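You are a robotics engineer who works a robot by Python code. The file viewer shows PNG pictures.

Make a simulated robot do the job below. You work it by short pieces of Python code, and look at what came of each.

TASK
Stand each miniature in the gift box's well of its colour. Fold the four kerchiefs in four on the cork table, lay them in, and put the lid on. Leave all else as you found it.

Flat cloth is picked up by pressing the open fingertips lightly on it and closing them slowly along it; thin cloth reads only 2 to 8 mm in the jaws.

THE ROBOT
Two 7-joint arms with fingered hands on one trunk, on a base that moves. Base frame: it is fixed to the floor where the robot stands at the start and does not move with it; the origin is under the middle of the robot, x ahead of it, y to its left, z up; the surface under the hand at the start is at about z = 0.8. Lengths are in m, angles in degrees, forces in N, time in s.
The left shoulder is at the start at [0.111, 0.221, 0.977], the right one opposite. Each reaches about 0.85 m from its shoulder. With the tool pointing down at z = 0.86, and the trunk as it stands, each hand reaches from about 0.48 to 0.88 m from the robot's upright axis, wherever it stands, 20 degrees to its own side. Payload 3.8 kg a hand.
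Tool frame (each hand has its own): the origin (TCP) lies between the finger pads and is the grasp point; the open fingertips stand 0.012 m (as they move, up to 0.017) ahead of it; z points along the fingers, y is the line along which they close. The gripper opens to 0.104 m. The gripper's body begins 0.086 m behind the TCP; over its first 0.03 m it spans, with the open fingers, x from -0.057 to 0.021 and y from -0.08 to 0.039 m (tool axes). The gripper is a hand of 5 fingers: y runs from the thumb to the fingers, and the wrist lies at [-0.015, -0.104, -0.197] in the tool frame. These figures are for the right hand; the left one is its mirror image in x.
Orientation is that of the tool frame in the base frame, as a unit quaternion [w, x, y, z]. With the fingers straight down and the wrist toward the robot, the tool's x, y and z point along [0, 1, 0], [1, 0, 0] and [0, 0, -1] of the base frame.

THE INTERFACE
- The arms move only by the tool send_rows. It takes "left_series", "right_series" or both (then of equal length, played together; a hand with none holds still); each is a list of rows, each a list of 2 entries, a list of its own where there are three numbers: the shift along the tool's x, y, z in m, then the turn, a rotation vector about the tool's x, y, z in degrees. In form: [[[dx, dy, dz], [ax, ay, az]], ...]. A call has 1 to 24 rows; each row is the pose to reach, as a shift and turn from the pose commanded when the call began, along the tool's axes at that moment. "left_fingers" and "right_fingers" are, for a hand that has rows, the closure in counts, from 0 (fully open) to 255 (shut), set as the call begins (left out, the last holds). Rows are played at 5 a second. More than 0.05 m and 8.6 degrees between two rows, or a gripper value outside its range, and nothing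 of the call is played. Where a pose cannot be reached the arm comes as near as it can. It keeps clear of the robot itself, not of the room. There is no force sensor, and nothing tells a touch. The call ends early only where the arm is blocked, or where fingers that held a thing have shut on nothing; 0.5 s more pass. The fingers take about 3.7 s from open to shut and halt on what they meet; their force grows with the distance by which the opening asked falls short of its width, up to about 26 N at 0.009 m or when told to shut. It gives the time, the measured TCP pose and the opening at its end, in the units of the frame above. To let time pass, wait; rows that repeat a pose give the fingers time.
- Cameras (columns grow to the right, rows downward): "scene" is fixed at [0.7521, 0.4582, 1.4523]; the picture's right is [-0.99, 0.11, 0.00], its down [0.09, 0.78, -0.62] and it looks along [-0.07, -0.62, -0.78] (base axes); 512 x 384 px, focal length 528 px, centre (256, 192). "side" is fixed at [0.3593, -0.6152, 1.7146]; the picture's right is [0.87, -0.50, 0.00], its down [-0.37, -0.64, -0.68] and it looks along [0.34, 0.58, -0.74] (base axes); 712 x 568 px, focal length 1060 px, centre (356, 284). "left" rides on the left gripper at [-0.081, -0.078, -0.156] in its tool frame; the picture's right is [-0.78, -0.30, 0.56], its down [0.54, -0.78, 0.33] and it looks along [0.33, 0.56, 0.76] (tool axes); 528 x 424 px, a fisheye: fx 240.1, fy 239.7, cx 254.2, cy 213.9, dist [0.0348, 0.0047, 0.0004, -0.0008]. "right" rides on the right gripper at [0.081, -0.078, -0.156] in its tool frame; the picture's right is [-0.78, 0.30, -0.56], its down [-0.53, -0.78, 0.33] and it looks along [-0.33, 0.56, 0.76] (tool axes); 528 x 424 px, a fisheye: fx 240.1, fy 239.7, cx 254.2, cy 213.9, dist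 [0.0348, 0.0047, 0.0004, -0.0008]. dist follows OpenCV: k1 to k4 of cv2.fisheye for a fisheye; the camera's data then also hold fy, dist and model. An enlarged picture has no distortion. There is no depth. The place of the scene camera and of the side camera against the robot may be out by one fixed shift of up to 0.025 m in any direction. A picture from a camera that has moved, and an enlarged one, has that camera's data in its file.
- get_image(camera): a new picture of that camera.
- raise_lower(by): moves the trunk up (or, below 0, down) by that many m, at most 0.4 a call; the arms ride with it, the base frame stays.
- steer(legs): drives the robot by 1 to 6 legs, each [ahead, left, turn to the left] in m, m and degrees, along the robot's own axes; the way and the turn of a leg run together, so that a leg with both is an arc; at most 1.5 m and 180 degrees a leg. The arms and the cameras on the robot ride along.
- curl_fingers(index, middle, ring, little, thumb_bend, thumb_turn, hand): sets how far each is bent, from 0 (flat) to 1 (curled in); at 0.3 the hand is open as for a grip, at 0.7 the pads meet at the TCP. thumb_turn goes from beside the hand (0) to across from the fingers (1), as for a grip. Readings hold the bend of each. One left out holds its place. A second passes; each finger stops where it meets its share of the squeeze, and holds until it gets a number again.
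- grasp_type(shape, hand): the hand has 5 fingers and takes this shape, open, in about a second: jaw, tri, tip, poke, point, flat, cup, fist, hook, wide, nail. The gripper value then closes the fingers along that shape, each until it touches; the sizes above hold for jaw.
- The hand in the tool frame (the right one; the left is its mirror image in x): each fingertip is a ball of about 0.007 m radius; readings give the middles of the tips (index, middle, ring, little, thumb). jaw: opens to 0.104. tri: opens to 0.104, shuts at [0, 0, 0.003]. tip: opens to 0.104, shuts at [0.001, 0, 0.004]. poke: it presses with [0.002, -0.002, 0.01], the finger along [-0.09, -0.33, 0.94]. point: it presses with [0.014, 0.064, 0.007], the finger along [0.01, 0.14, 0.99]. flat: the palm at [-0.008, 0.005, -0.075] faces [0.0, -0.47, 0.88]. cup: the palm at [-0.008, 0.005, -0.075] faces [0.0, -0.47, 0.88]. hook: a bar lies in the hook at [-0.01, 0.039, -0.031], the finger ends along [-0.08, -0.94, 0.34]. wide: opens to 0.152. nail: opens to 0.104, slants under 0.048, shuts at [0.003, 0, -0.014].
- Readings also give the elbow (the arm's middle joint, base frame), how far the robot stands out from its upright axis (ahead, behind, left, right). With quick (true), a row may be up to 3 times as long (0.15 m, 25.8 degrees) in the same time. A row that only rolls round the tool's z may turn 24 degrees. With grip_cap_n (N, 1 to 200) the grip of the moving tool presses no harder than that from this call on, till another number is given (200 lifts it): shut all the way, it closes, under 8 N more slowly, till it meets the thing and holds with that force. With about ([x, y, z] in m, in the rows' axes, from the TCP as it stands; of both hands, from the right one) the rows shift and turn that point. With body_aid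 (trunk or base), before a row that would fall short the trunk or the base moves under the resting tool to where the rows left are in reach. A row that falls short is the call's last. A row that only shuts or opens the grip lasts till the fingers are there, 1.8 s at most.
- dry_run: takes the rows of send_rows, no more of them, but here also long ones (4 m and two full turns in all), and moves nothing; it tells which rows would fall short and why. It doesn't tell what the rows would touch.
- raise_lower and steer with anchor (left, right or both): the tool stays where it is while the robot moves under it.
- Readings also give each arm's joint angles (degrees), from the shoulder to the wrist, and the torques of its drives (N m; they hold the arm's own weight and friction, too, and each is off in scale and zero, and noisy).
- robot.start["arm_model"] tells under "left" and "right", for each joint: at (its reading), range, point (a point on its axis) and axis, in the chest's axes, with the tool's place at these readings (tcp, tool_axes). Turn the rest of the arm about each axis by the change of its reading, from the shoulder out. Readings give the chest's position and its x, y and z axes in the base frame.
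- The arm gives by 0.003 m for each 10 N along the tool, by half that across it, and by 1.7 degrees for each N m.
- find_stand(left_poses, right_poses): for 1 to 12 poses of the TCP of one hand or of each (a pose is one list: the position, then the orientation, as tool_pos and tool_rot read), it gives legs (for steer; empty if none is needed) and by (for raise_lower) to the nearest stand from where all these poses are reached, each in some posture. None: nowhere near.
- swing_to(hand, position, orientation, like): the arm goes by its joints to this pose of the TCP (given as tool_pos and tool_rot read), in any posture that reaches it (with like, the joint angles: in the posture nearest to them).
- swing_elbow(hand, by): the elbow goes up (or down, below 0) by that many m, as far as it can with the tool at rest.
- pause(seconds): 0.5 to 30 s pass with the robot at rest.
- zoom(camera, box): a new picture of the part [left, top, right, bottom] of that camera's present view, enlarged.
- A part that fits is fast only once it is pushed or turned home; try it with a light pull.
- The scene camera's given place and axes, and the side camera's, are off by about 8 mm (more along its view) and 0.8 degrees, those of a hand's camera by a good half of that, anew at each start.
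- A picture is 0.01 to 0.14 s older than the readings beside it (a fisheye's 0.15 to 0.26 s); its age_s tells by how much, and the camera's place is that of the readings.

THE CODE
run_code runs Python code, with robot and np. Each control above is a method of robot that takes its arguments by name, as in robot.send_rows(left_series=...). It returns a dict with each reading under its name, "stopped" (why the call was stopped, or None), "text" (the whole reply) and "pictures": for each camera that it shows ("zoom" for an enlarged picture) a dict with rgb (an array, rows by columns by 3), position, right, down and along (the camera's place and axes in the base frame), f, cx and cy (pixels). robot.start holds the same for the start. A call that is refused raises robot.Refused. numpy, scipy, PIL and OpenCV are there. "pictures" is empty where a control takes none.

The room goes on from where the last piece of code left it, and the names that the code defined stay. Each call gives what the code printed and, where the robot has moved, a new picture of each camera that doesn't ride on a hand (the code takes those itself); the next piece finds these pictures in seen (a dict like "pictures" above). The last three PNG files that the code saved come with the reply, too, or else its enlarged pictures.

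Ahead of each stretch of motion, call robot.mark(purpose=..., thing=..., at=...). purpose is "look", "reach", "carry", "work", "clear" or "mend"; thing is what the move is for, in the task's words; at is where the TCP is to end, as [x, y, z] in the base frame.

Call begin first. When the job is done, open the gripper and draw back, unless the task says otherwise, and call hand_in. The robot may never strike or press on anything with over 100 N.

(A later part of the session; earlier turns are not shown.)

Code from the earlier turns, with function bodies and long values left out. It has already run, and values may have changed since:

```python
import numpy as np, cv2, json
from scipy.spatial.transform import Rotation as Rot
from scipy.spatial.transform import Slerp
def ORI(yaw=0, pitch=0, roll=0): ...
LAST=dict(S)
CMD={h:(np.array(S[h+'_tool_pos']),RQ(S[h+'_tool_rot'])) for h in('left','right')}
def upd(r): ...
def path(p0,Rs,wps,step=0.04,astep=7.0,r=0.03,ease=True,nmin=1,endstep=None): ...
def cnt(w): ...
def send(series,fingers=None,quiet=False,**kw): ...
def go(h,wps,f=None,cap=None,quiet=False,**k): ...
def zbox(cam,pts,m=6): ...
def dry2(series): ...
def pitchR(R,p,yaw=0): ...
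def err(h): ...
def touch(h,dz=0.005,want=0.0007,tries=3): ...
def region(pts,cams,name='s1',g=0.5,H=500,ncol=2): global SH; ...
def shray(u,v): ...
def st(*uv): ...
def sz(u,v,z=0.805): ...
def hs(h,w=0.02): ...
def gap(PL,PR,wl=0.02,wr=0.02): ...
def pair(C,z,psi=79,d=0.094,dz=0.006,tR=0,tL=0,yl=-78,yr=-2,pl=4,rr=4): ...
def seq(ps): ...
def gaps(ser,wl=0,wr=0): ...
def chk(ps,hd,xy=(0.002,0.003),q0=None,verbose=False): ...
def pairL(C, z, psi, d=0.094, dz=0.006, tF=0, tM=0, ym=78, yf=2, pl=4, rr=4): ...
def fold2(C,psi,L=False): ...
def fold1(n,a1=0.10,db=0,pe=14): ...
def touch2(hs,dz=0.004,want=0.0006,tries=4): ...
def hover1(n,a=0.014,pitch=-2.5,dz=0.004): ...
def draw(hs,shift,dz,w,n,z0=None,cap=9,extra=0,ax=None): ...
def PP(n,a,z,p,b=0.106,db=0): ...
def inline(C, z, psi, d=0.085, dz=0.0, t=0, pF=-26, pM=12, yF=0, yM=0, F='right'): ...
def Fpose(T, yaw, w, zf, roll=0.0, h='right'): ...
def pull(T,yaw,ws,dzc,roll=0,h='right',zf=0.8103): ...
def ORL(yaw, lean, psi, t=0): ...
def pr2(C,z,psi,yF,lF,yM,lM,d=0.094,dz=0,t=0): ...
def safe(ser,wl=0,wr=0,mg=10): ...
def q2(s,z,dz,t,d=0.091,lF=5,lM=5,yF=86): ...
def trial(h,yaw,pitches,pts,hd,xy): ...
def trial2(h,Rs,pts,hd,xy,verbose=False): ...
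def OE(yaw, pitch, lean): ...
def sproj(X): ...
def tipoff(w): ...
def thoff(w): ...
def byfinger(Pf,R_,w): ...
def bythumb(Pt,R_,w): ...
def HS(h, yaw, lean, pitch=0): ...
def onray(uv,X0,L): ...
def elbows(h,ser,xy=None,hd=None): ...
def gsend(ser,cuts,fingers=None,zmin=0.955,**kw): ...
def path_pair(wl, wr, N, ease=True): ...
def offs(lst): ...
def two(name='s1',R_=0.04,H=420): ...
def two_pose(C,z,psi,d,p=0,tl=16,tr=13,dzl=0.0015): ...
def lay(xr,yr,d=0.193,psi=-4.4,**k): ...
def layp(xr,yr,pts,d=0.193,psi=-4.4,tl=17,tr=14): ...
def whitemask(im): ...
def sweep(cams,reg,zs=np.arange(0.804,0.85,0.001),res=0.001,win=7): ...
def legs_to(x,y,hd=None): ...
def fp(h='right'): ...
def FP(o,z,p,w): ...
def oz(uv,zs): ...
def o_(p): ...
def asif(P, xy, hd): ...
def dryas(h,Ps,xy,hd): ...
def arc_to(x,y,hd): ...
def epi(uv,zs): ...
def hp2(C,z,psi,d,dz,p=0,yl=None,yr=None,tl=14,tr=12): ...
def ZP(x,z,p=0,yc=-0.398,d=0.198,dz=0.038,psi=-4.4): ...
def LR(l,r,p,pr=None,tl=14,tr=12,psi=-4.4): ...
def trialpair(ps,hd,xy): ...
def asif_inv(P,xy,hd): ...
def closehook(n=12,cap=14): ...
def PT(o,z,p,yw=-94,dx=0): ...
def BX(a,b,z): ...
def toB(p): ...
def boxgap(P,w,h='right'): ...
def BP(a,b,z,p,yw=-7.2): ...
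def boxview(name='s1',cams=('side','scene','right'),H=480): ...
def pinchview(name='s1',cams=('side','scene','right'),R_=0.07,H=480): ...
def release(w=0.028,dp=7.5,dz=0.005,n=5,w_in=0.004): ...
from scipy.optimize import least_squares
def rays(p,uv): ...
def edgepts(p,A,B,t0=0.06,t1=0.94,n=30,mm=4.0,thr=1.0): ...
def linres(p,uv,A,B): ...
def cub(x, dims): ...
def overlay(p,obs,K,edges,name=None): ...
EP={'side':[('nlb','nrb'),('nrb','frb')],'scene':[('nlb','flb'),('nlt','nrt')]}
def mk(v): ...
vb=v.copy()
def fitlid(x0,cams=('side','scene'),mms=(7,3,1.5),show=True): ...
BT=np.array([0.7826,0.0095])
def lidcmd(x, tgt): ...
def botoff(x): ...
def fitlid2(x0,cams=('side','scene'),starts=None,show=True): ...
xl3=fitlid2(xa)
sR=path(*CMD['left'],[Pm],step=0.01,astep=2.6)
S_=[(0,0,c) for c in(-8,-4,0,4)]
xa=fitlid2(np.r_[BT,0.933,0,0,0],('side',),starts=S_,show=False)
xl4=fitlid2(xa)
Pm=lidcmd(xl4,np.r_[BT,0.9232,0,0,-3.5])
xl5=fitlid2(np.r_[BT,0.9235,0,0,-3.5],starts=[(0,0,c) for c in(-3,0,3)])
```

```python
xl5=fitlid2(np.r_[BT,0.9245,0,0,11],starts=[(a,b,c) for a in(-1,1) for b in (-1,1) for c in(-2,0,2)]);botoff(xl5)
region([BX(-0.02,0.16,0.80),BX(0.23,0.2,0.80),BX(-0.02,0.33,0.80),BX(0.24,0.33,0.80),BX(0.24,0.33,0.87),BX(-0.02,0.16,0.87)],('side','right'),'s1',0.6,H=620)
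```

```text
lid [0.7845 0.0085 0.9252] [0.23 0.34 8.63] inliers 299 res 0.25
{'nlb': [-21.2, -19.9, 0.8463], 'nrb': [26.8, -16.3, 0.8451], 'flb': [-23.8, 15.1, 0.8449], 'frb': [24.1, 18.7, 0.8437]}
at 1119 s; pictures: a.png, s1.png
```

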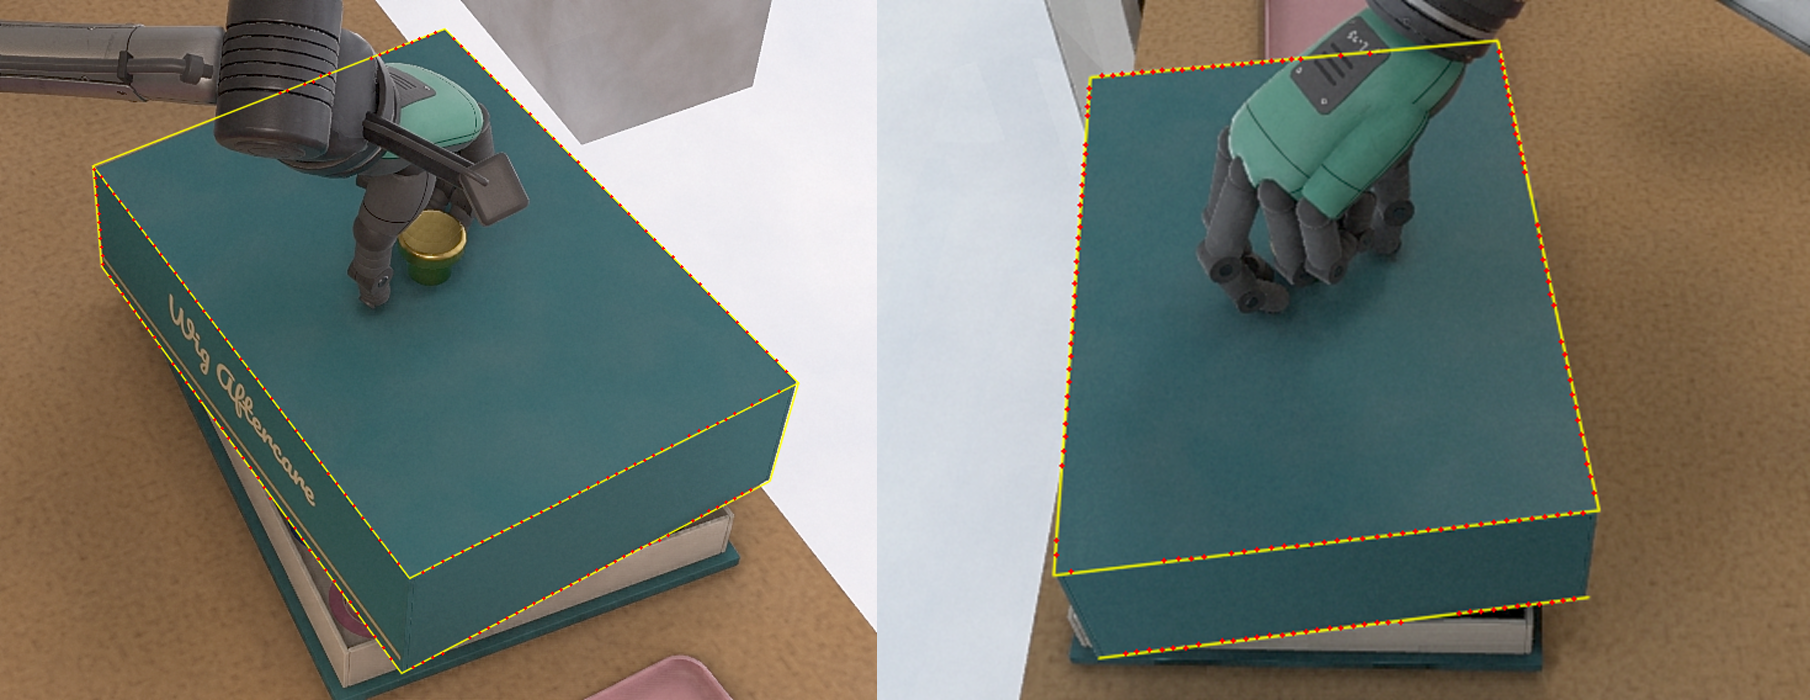

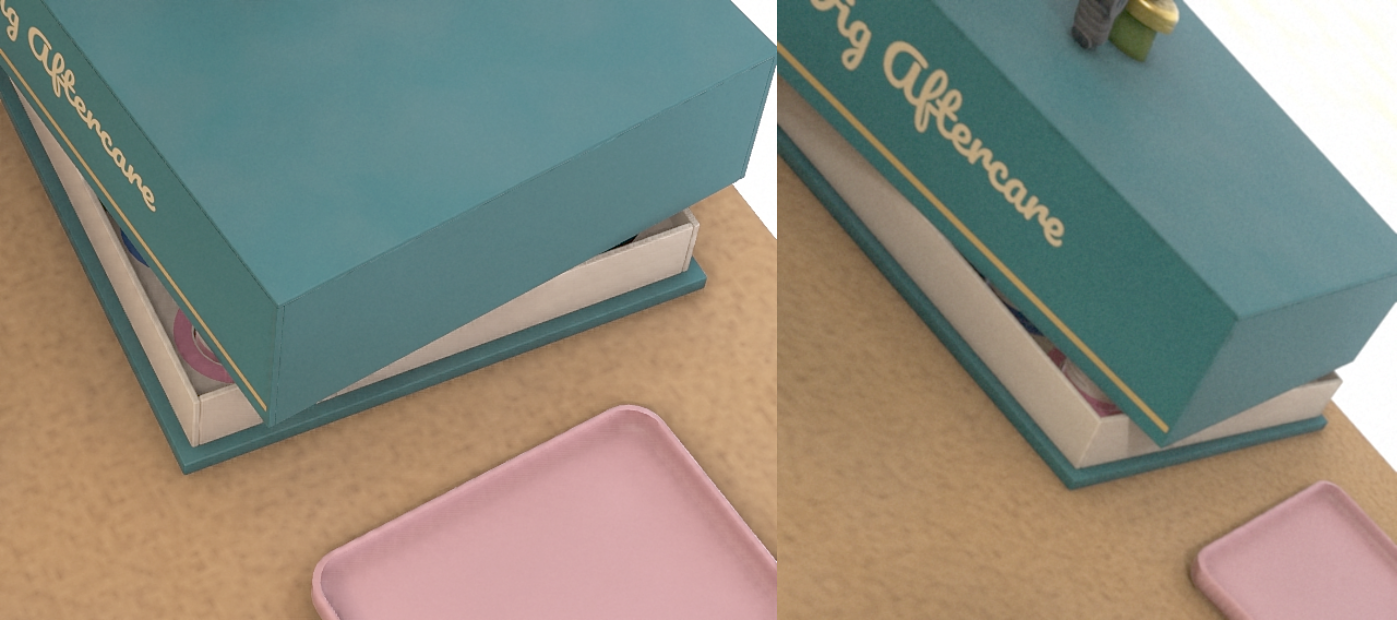

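```python
Rg=ORI(22,0.6)
r=go('left',[(np.array([0.7828,0.0032,0.9395]),Rg)],step=0.005,f=cnt(0.036))
region([[0.7826+a,0.009+b,z] for a in(-0.045,0.045) for b in(-0.035,0.035) for z in(0.92,0.965)],('side','left'),'s2',0.6,H=420)
r=send({'left':[CMD['left']]},{'left':255},grip_cap_n=9)
print(np.round(LAST['left_fingertips'],4)[[0,1,4]].tolist(),LAST['left_opening'])
xl6=fitlid2(xl5,starts=[(0,0,c) for c in(-4,0,4)]);botoff(xl6)
region([[0.7826+a,0.009+b,z] for a in(-0.045,0.045) for b in(-0.035,0.035) for z in(0.92,0.965)],('side','left'),'s1',0.6,H=420)
```

```text
t=1119.7 stopped=None
 left: pos [0.7829, 0.0043, 0.9394] err_mm [ 0.1  1.1 -0.1] rot_err [-0.  0.  0.] open 0.0308 q [131.0, 14.7, -101.8, 44.7, 74.6, -82.4, 63.8] left joints allow a turn about the tool's z of: [80.0, -20.0]
t=1121.3 stopped=None
 left: pos [0.7833, 0.0042, 0.9394] err_mm [ 0.5  1.  -0.1] rot_err [-0.3  0.   0. ] open 0.0242 q [131.0, 14.7, -101.7, 44.6, 74.7, -82.3, 63.7] left joints allow a turn about the tool's z of: [80.0, -20.0]
[[-0.0083, 0.0169, 0.003], [0.0093, 0.0155, 0.0027], [0.0006, -0.0203, 0.0029]] 0.0242
lid [0.7841 0.0085 0.9257] [0.23 0.34 8.06] inliers 314 res 0.19
{'nlb': [-20.2, -18.6, 0.8468], 'nrb': [24.7, -15.4, 0.8456], 'flb': [-22.5, 14.2, 0.8453], 'frb': [22.4, 17.3, 0.8442]}
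at 1121 s; pictures: scene, side, s2.png, a.png, s1.png
```

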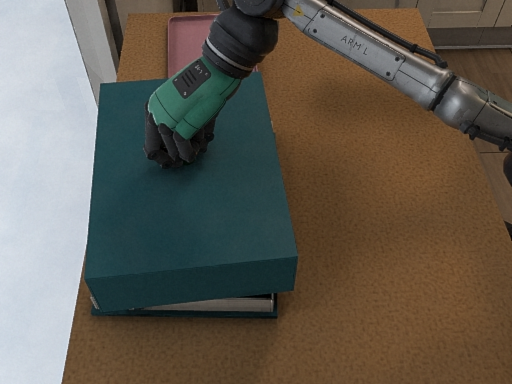

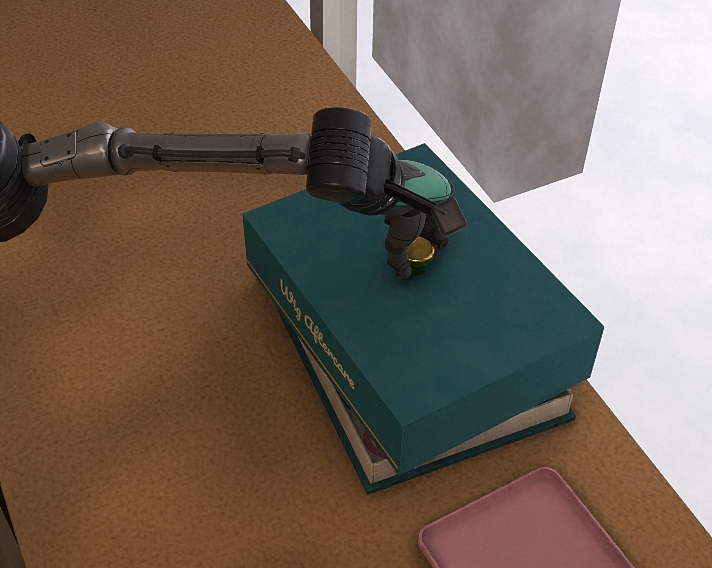

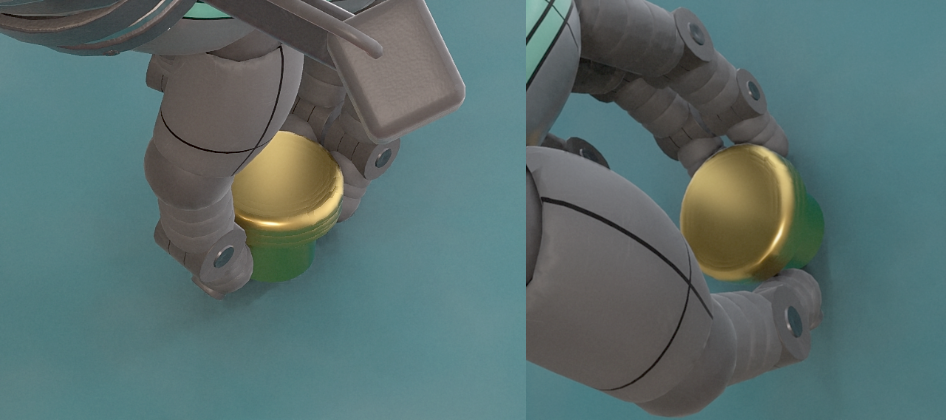

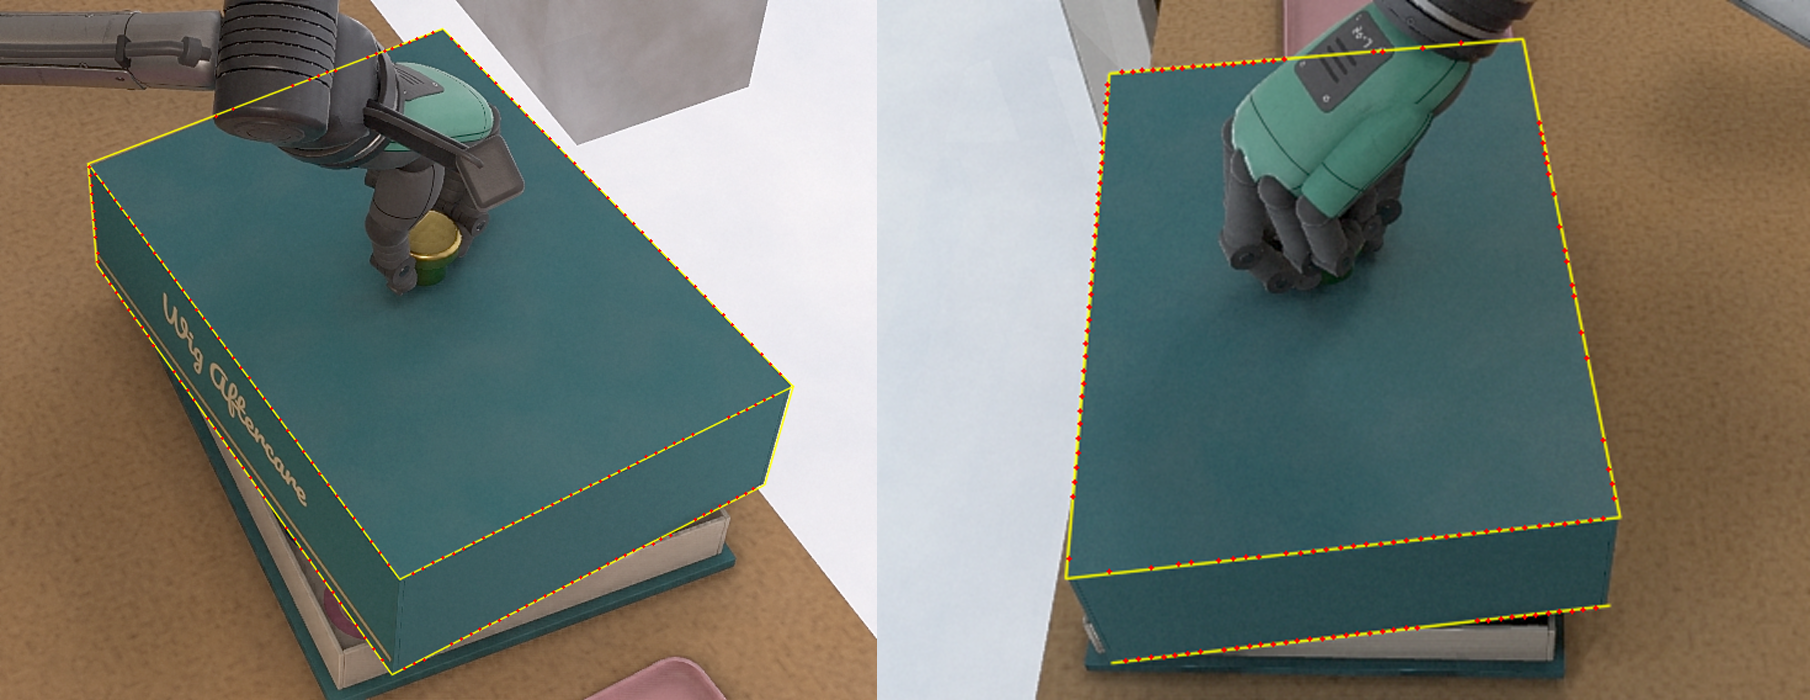

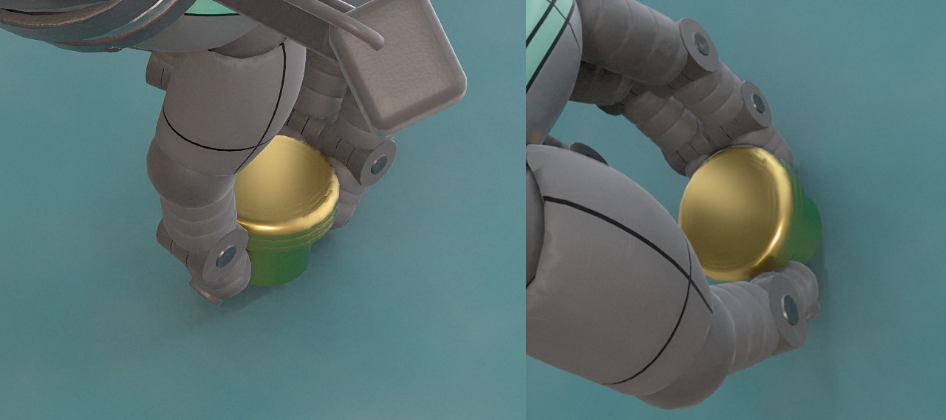

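```python
def smooth(P0,P1,n):
    sl_=Slerp([0,1],Rot.concatenate([P0[1],P1[1]]));u=np.arange(1,n+1)/n;u=u*u*(3-2*u)
    return [(P0[0]+(P1[0]-P0[0])*t,sl_(t)) for t in u]
Pm=lidcmd(xl6,np.r_[BT,0.9325,0,0,0])
r=send({'left':smooth(CMD['left'],Pm,9)})
print(np.round(LAST['left_fingertips'],4)[[0,1,4]].tolist(),LAST['left_opening'])
S_=[(0,0,c) for c in(-4,0,4)]
xa=fitlid2(np.r_[BT,0.931,0,0,0],('side',),starts=S_,show=False)
xb_=fitlid2(xa,('scene',),starts=[(0,0,c) for c in(-2,0,2)],show=False)
xl7=fitlid2(xa);botoff(xl7)
```

```text
t=1123.6 stopped=None
 left: pos [0.78, 0.0055, 0.9462] err_mm [-0.5  1.  -0.1] rot_err [-0.   0.2  0.1] open 0.0226 q [131.5, 19.0, -99.7, 50.2, 75.3, -79.5, 58.0] left joints allow a turn about the tool's z of: [70.0, -30.0]
[[-0.0082, 0.0168, 0.0036], [0.009, 0.0142, 0.004], [0.0006, -0.0203, 0.0029]] 0.0226
lid [0.7824 0.011  0.9297] [-1.56  0.51  0.67] inliers 241 res 0.09
lid [0.7813 0.0081 0.9302] [-1.83  0.13  0.77] inliers 153 res 0.09
lid [0.7815 0.0095 0.9317] [-1.77  0.64  0.68] inliers 343 res 0.16
{'nlb': [-3.6, -4.2, 0.8473], 'nrb': [0.2, -4.0, 0.8576], 'flb': [-3.6, -1.4, 0.8456], 'frb': [0.2, -1.3, 0.8558]}
at 1124 s; pictures: scene, side, a.png
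```

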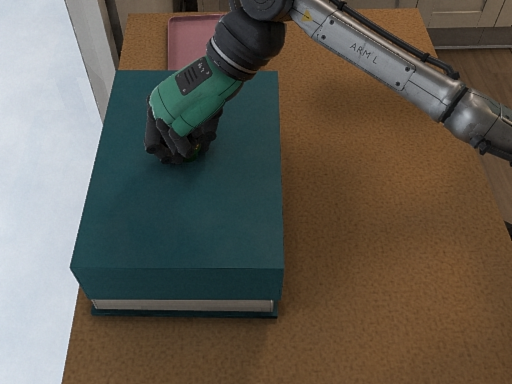

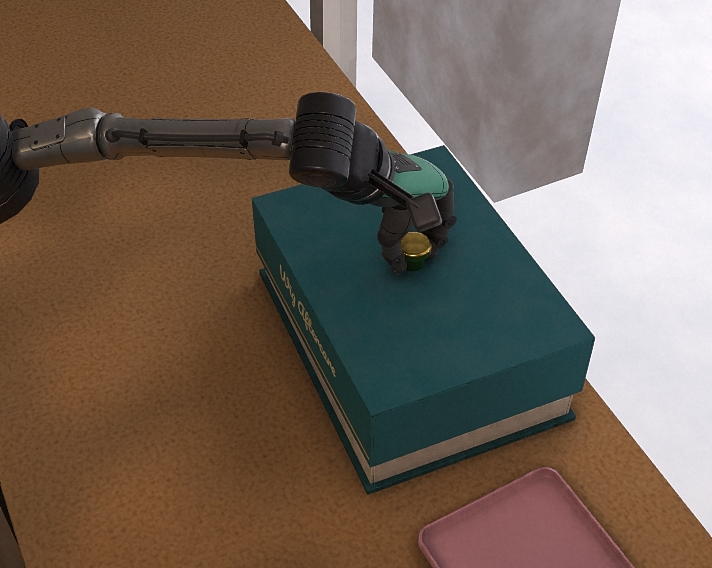

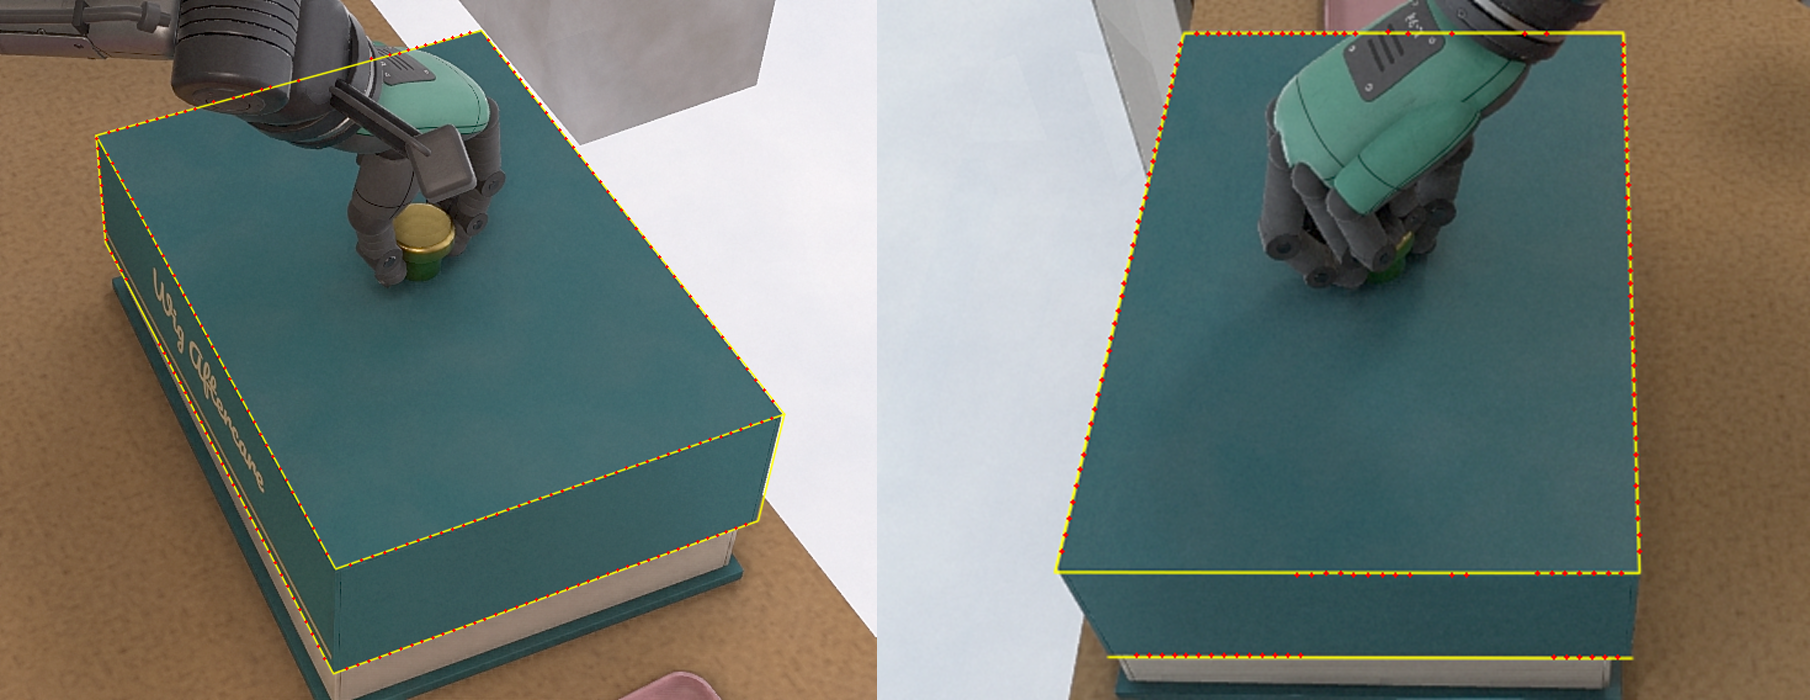

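```python
Pm=lidcmd(xl7,np.r_[BT,0.985,0,0,0])
print(dry2({'left':[Pm]})[:25])
r=send({'left':smooth(CMD['left'],Pm,7)})
print(np.round(LAST['left_fingertips'],4)[[0,1,4]].tolist(),LAST['left_opening'])
xl8=fitlid2(np.r_[BT,0.985,0,0,0],starts=[(a,0,c) for a in(-1.5,1.5) for c in(-2,2)],show=False);botoff(xl8)
region([BX(0,0.18,0.82),BX(0.223,0.18,0.82),BX(0,0.31,0.82),BX(0.223,0.31,0.82),BX(0.223,0.31,0.90),BX(0,0.18,0.90)],('side','right'),'s1',0.6,H=640)
```

```text
every row is in reach
lef
t=1125.3 stopped=None
 left: pos [0.7815, 0.0051, 0.9993] err_mm [ 0.1  1.  -0.1] rot_err [-0.3  0.   0.2] open 0.0218 q [135.5, 13.5, -100.0, 40.1, 77.6, -82.0, 50.9] left joints allow a turn about the tool's z of: [60.0, -20.0]
[[-0.0082, 0.0168, 0.0036], [0.009, 0.0142, 0.004], [0.0006, -0.0203, 0.0029]] 0.0218
lid [0.7833 0.0092 0.985 ] [-0.61 -0.27  0.  ] inliers 331 res 0.17
{'nlb': [1.2, -1.0, 0.9025], 'nrb': [1.2, -1.0, 0.9057], 'flb': [1.2, -1.0, 0.9039], 'frb': [1.2, -1.0, 0.9071]}
at 1125 s; pictures: scene, side, s1.png
```

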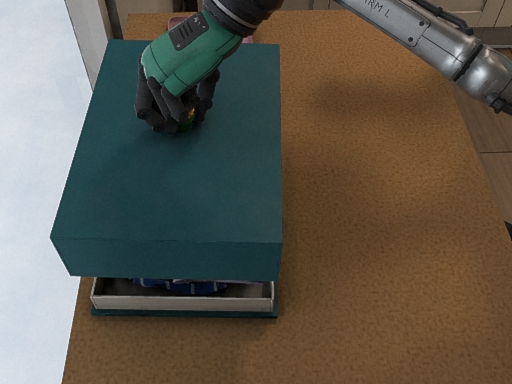

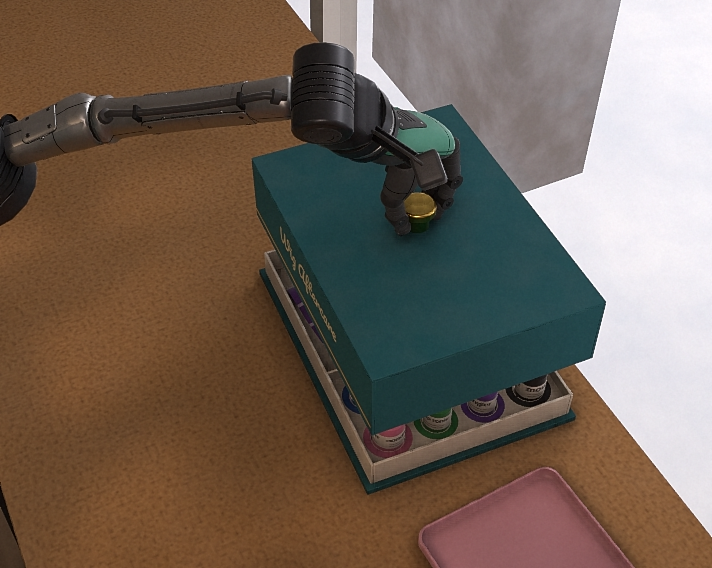

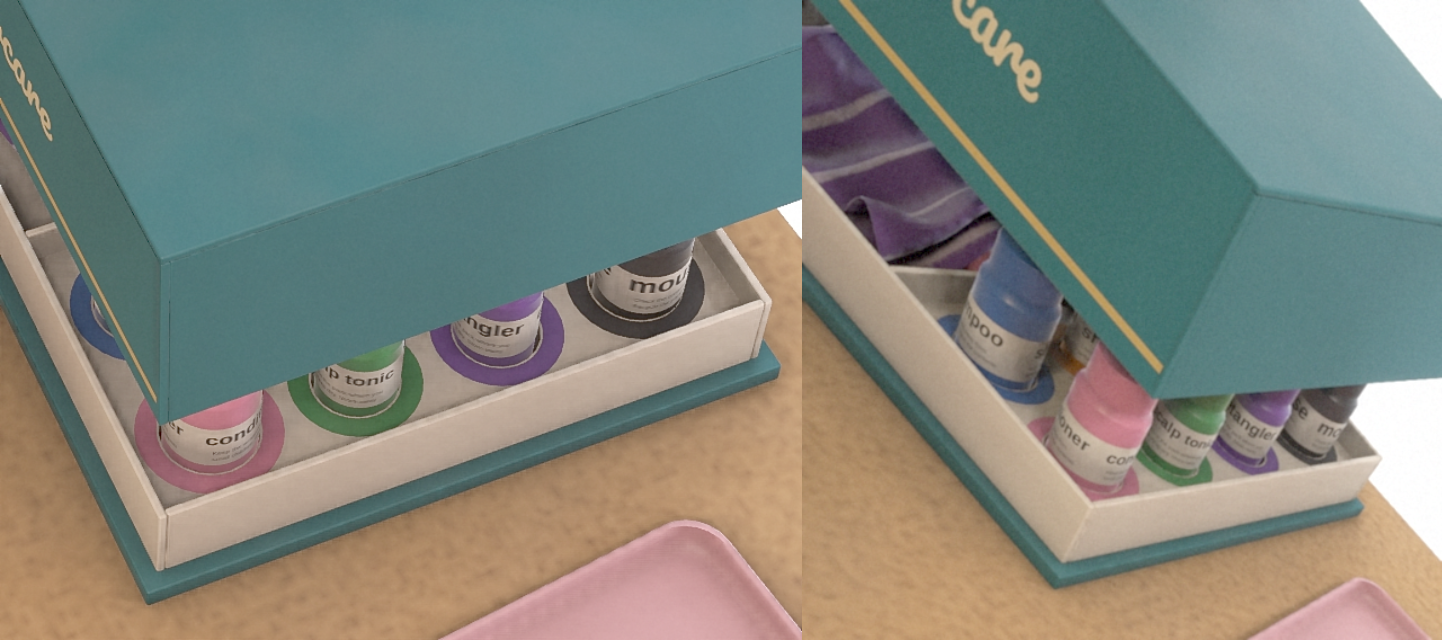

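```python
def fitplate():
    Kb,Kp=mk(vb);pts=list(Kp.values());P={c:zbox(c,pts,4) for c in('side','scene')}
    O={c:[edgepts(P[c],Kp[a],Kp[b],mm=2.5) for a,b in EP[c]] for c in P}
    def K_(d):
        v=vb.copy();v[7:9]+=d[:2];v[3]+=d[2];return mk(v)[1]
    def f(d):
        K=K_(d);return np.concatenate([linres(P[c],o,K[a],K[b]) for c in P for (a,b),o in zip(EP[c],O[c]) if len(o)])
    s=least_squares(f,[0,0,0],loss='cauchy',f_scale=0.3,x_scale=[1e-3,1e-3,0.3]);print('plate shift mm',(s.x[:2]*1000).round(2),'deg',s.x[2].round(2),np.median(abs(s.fun)).round(2),{c:[len(o) for o in O[c]] for c in P});return s.x
dpl=fitplate()
region([BX(0,0,0.80),BX(0.223,0,0.80),BX(0,0.2,0.80),BX(0.223,0.0,0.87),BX(0,0.2,0.87)],('scene','right'),'s1',0.6,H=560)
```

```text
plate shift mm [-0.04 -0.04] deg 0.02 0.05 {'side': [30, 30], 'scene': [26, 10]}
at 1125 s; pictures: s1.png
```

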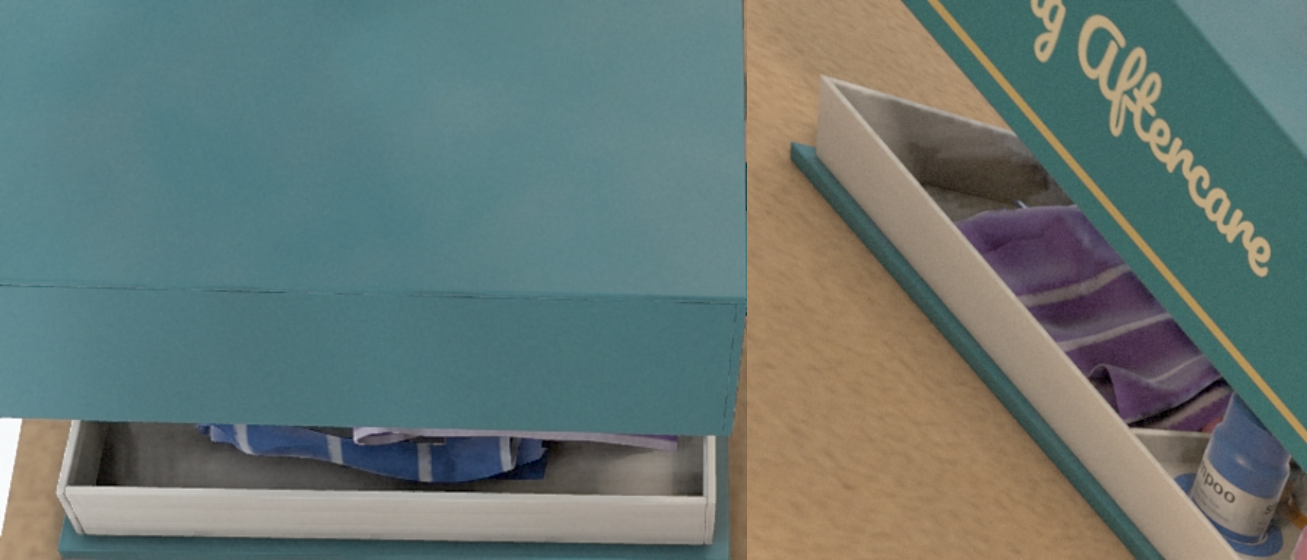

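```python
robot.mark(purpose='carry',thing='lid',at=[0.781,0.005,0.906])
Pm=lidcmd(xl8,np.r_[BT,0.9292,0,0,0])
r=send({'left':smooth(CMD['left'],Pm,8)})
print(np.round(LAST['left_fingertips'],4)[[0,1,4]].tolist(),LAST['left_opening'])
xa=fitlid2(np.r_[BT,0.929,0,0,0],('side',),show=False)
xb_=fitlid2(xa,('scene',),show=False)
xl9=fitlid2(xa);botoff(xl9)
```

```text
t=1127.3 stopped=None
 left: pos [0.7806, 0.005, 0.9432] err_mm [-0.2  0.7 -0.3] rot_err [-0.3  0.1  0.3] open 0.0218 q [131.5, 18.3, -100.7, 50.1, 74.3, -79.6, 57.4] left joints allow a turn about the tool's z of: [70.0, -30.0]
[[-0.0082, 0.0168, 0.0036], [0.009, 0.0142, 0.004], [0.0006, -0.0203, 0.0029]] 0.0218
lid [0.7832 0.0109 0.9263] [-0.19 -0.19 -0.54] inliers 244 res 0.1
lid [0.7821 0.0081 0.9273] [-0.12 -0.6  -0.36] inliers 166 res 0.11
lid [0.7822 0.0092 0.9289] [-0.17  0.08 -0.47] inliers 367 res 0.23
{'nlb': [0.9, 0.3, 0.8483], 'nrb': [-1.7, 0.4, 0.8494], 'flb': [0.9, -1.6, 0.8481], 'frb': [-1.7, -1.6, 0.8491]}
at 1127 s; pictures: scene, side, a.png
```

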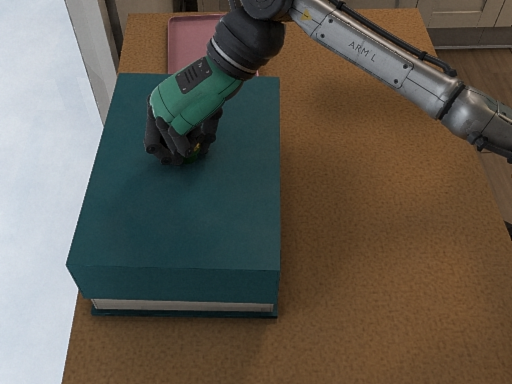

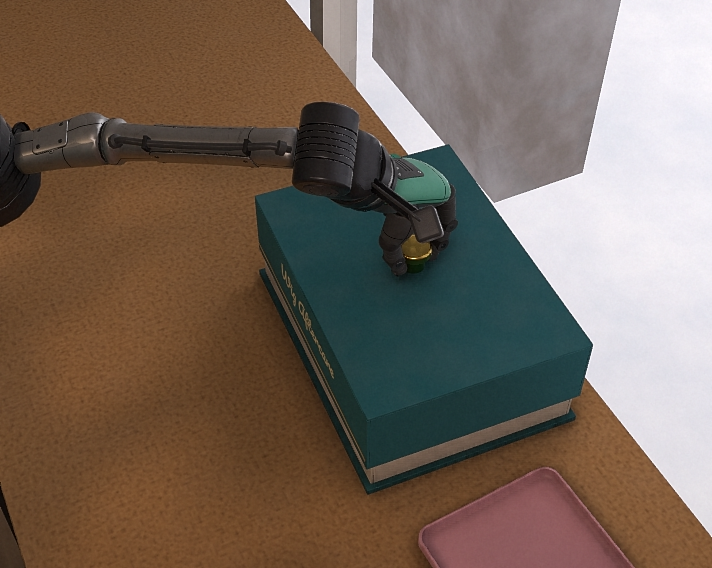

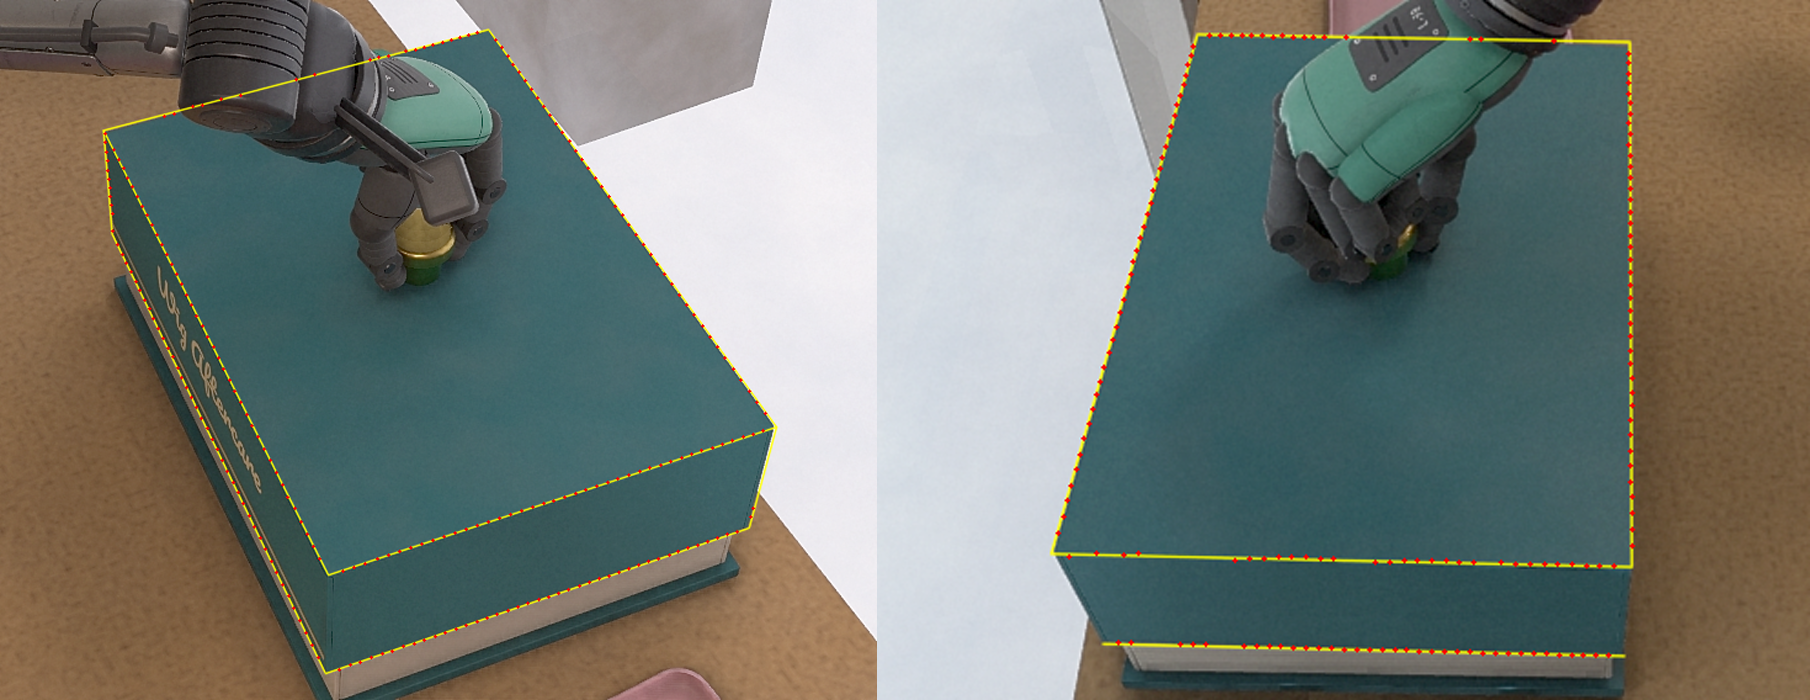

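```python
P1_=lidcmd(xl9,np.r_[BT,0.9265,0,0,0]);P2_=lidcmd(xl9,np.r_[BT,0.9175,0,0,0])
r=send({'left':smooth(CMD['left'],P1_,2)+smooth(P1_,P2_,4)})
print(np.round(LAST['left_fingertips'],4)[[0,1,4]].tolist(),LAST['left_opening'])
xl10=fitlid2(np.r_[BT,0.9185,0,0,0]);botoff(xl10)
```

```text
t=1128.7 stopped=None
 left: pos [0.781, 0.0058, 0.9323] err_mm [-0.2  1.3  0.2] rot_err [ 0.1  0.1 -0.2] open 0.0218 q [132.0, 18.7, -103.5, 51.6, 75.6, -78.3, 58.7] left joints allow a turn about the tool's z of: [70.0, -30.0]
[[-0.0082, 0.0168, 0.0036], [0.009, 0.0142, 0.004], [0.0006, -0.0203, 0.0029]] 0.0218
lid [0.7822 0.0103 0.9183] [ 0.18  0.19 -0.39] inliers 318 res 0.22
{'nlb': [0.3, 1.7, 0.839], 'nrb': [-1.9, 1.7, 0.8381], 'flb': [0.3, 0.1, 0.8381], 'frb': [-1.9, 0.1, 0.8373]}
at 1129 s; pictures: scene, side, a.png
```

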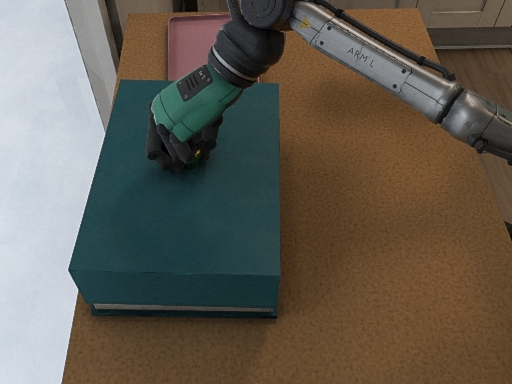

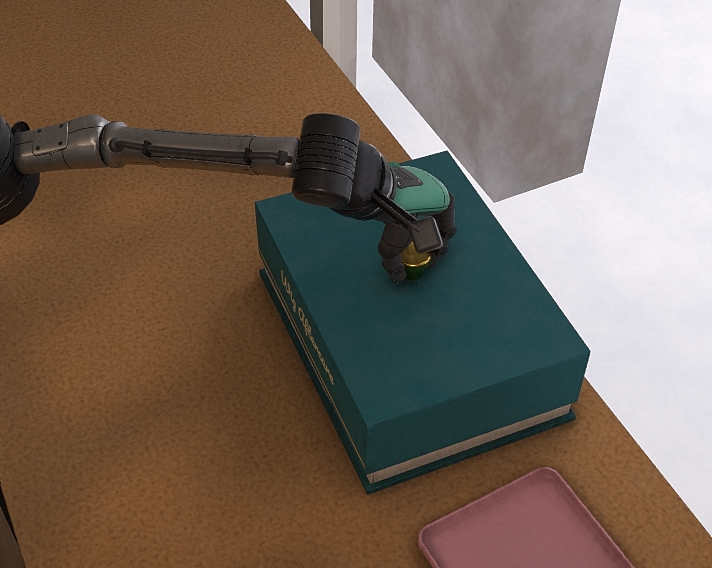

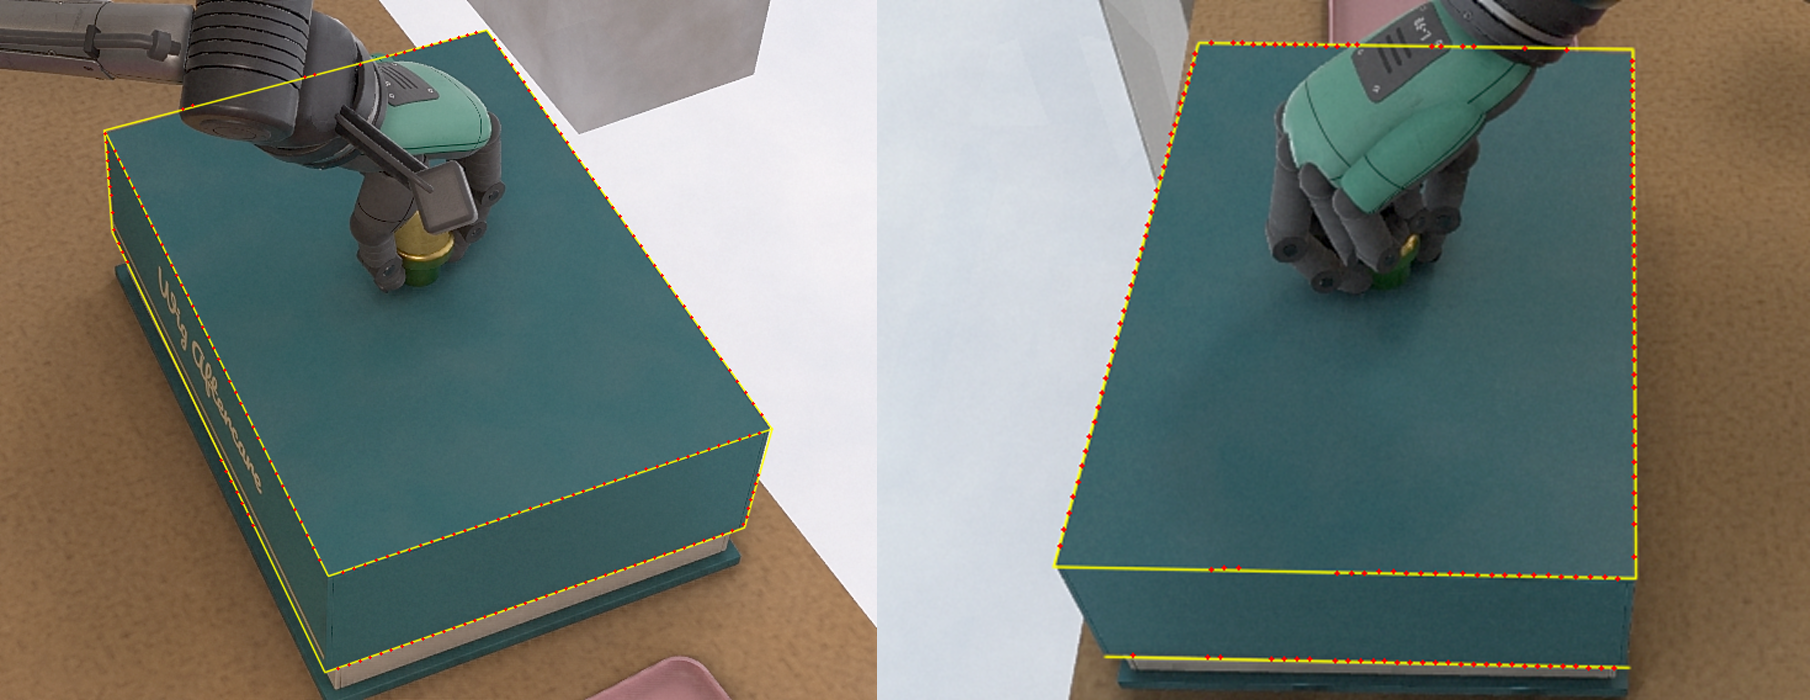

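```python
robot.mark(purpose='work',thing='lid',at=[0.781,0.004,0.903])
P3_=lidcmd(xl10,np.r_[BT+[0,-0.0002],0.8895,0,0,-0.1])
r=send({'left':smooth(CMD['left'],P3_,8)})
print(np.round(LAST['left_fingertips'],4)[[0,1,4]].tolist(),LAST['left_opening'])
xl11=fitlid2(np.r_[BT,0.893,0,0,0]);botoff(xl11)
region([BX(-0.01,0,0.80),BX(0.233,0,0.80),BX(-0.01,0.32,0.80),BX(0.233,0.32,0.80),BX(0.233,0.32,0.90),BX(-0.01,0,0.90),BX(0.233,0,0.90)],('side','right','scene'),'s1',0.6,H=560)
```

```text
t=1130.4 stopped=None
 left: pos [0.7817, 0.0049, 0.9067] err_mm [0.2 1.3 3.4] rot_err [ 0.2 -0.4 -0.1] open 0.0215 q [129.9, 20.1, -103.9, 54.9, 73.3, -76.6, 62.4] left joints allow a turn about the tool's z of: [80.0, -30.0]
[[-0.0093, 0.0168, 0.0027], [0.009, 0.0142, 0.004], [0.0005, -0.0189, 0.0029]] 0.0215
lid [0.783  0.0093 0.8937] [ 0.19  0.48 -0.08] inliers 270 res 0.22
{'nlb': [-0.0, 0.3, 0.8149], 'nrb': [-0.5, 0.3, 0.8142], 'flb': [-0.0, -0.1, 0.8128], 'frb': [-0.5, -0.1, 0.8121]}
at 1130 s; pictures: scene, side, a.png, s1.png
```

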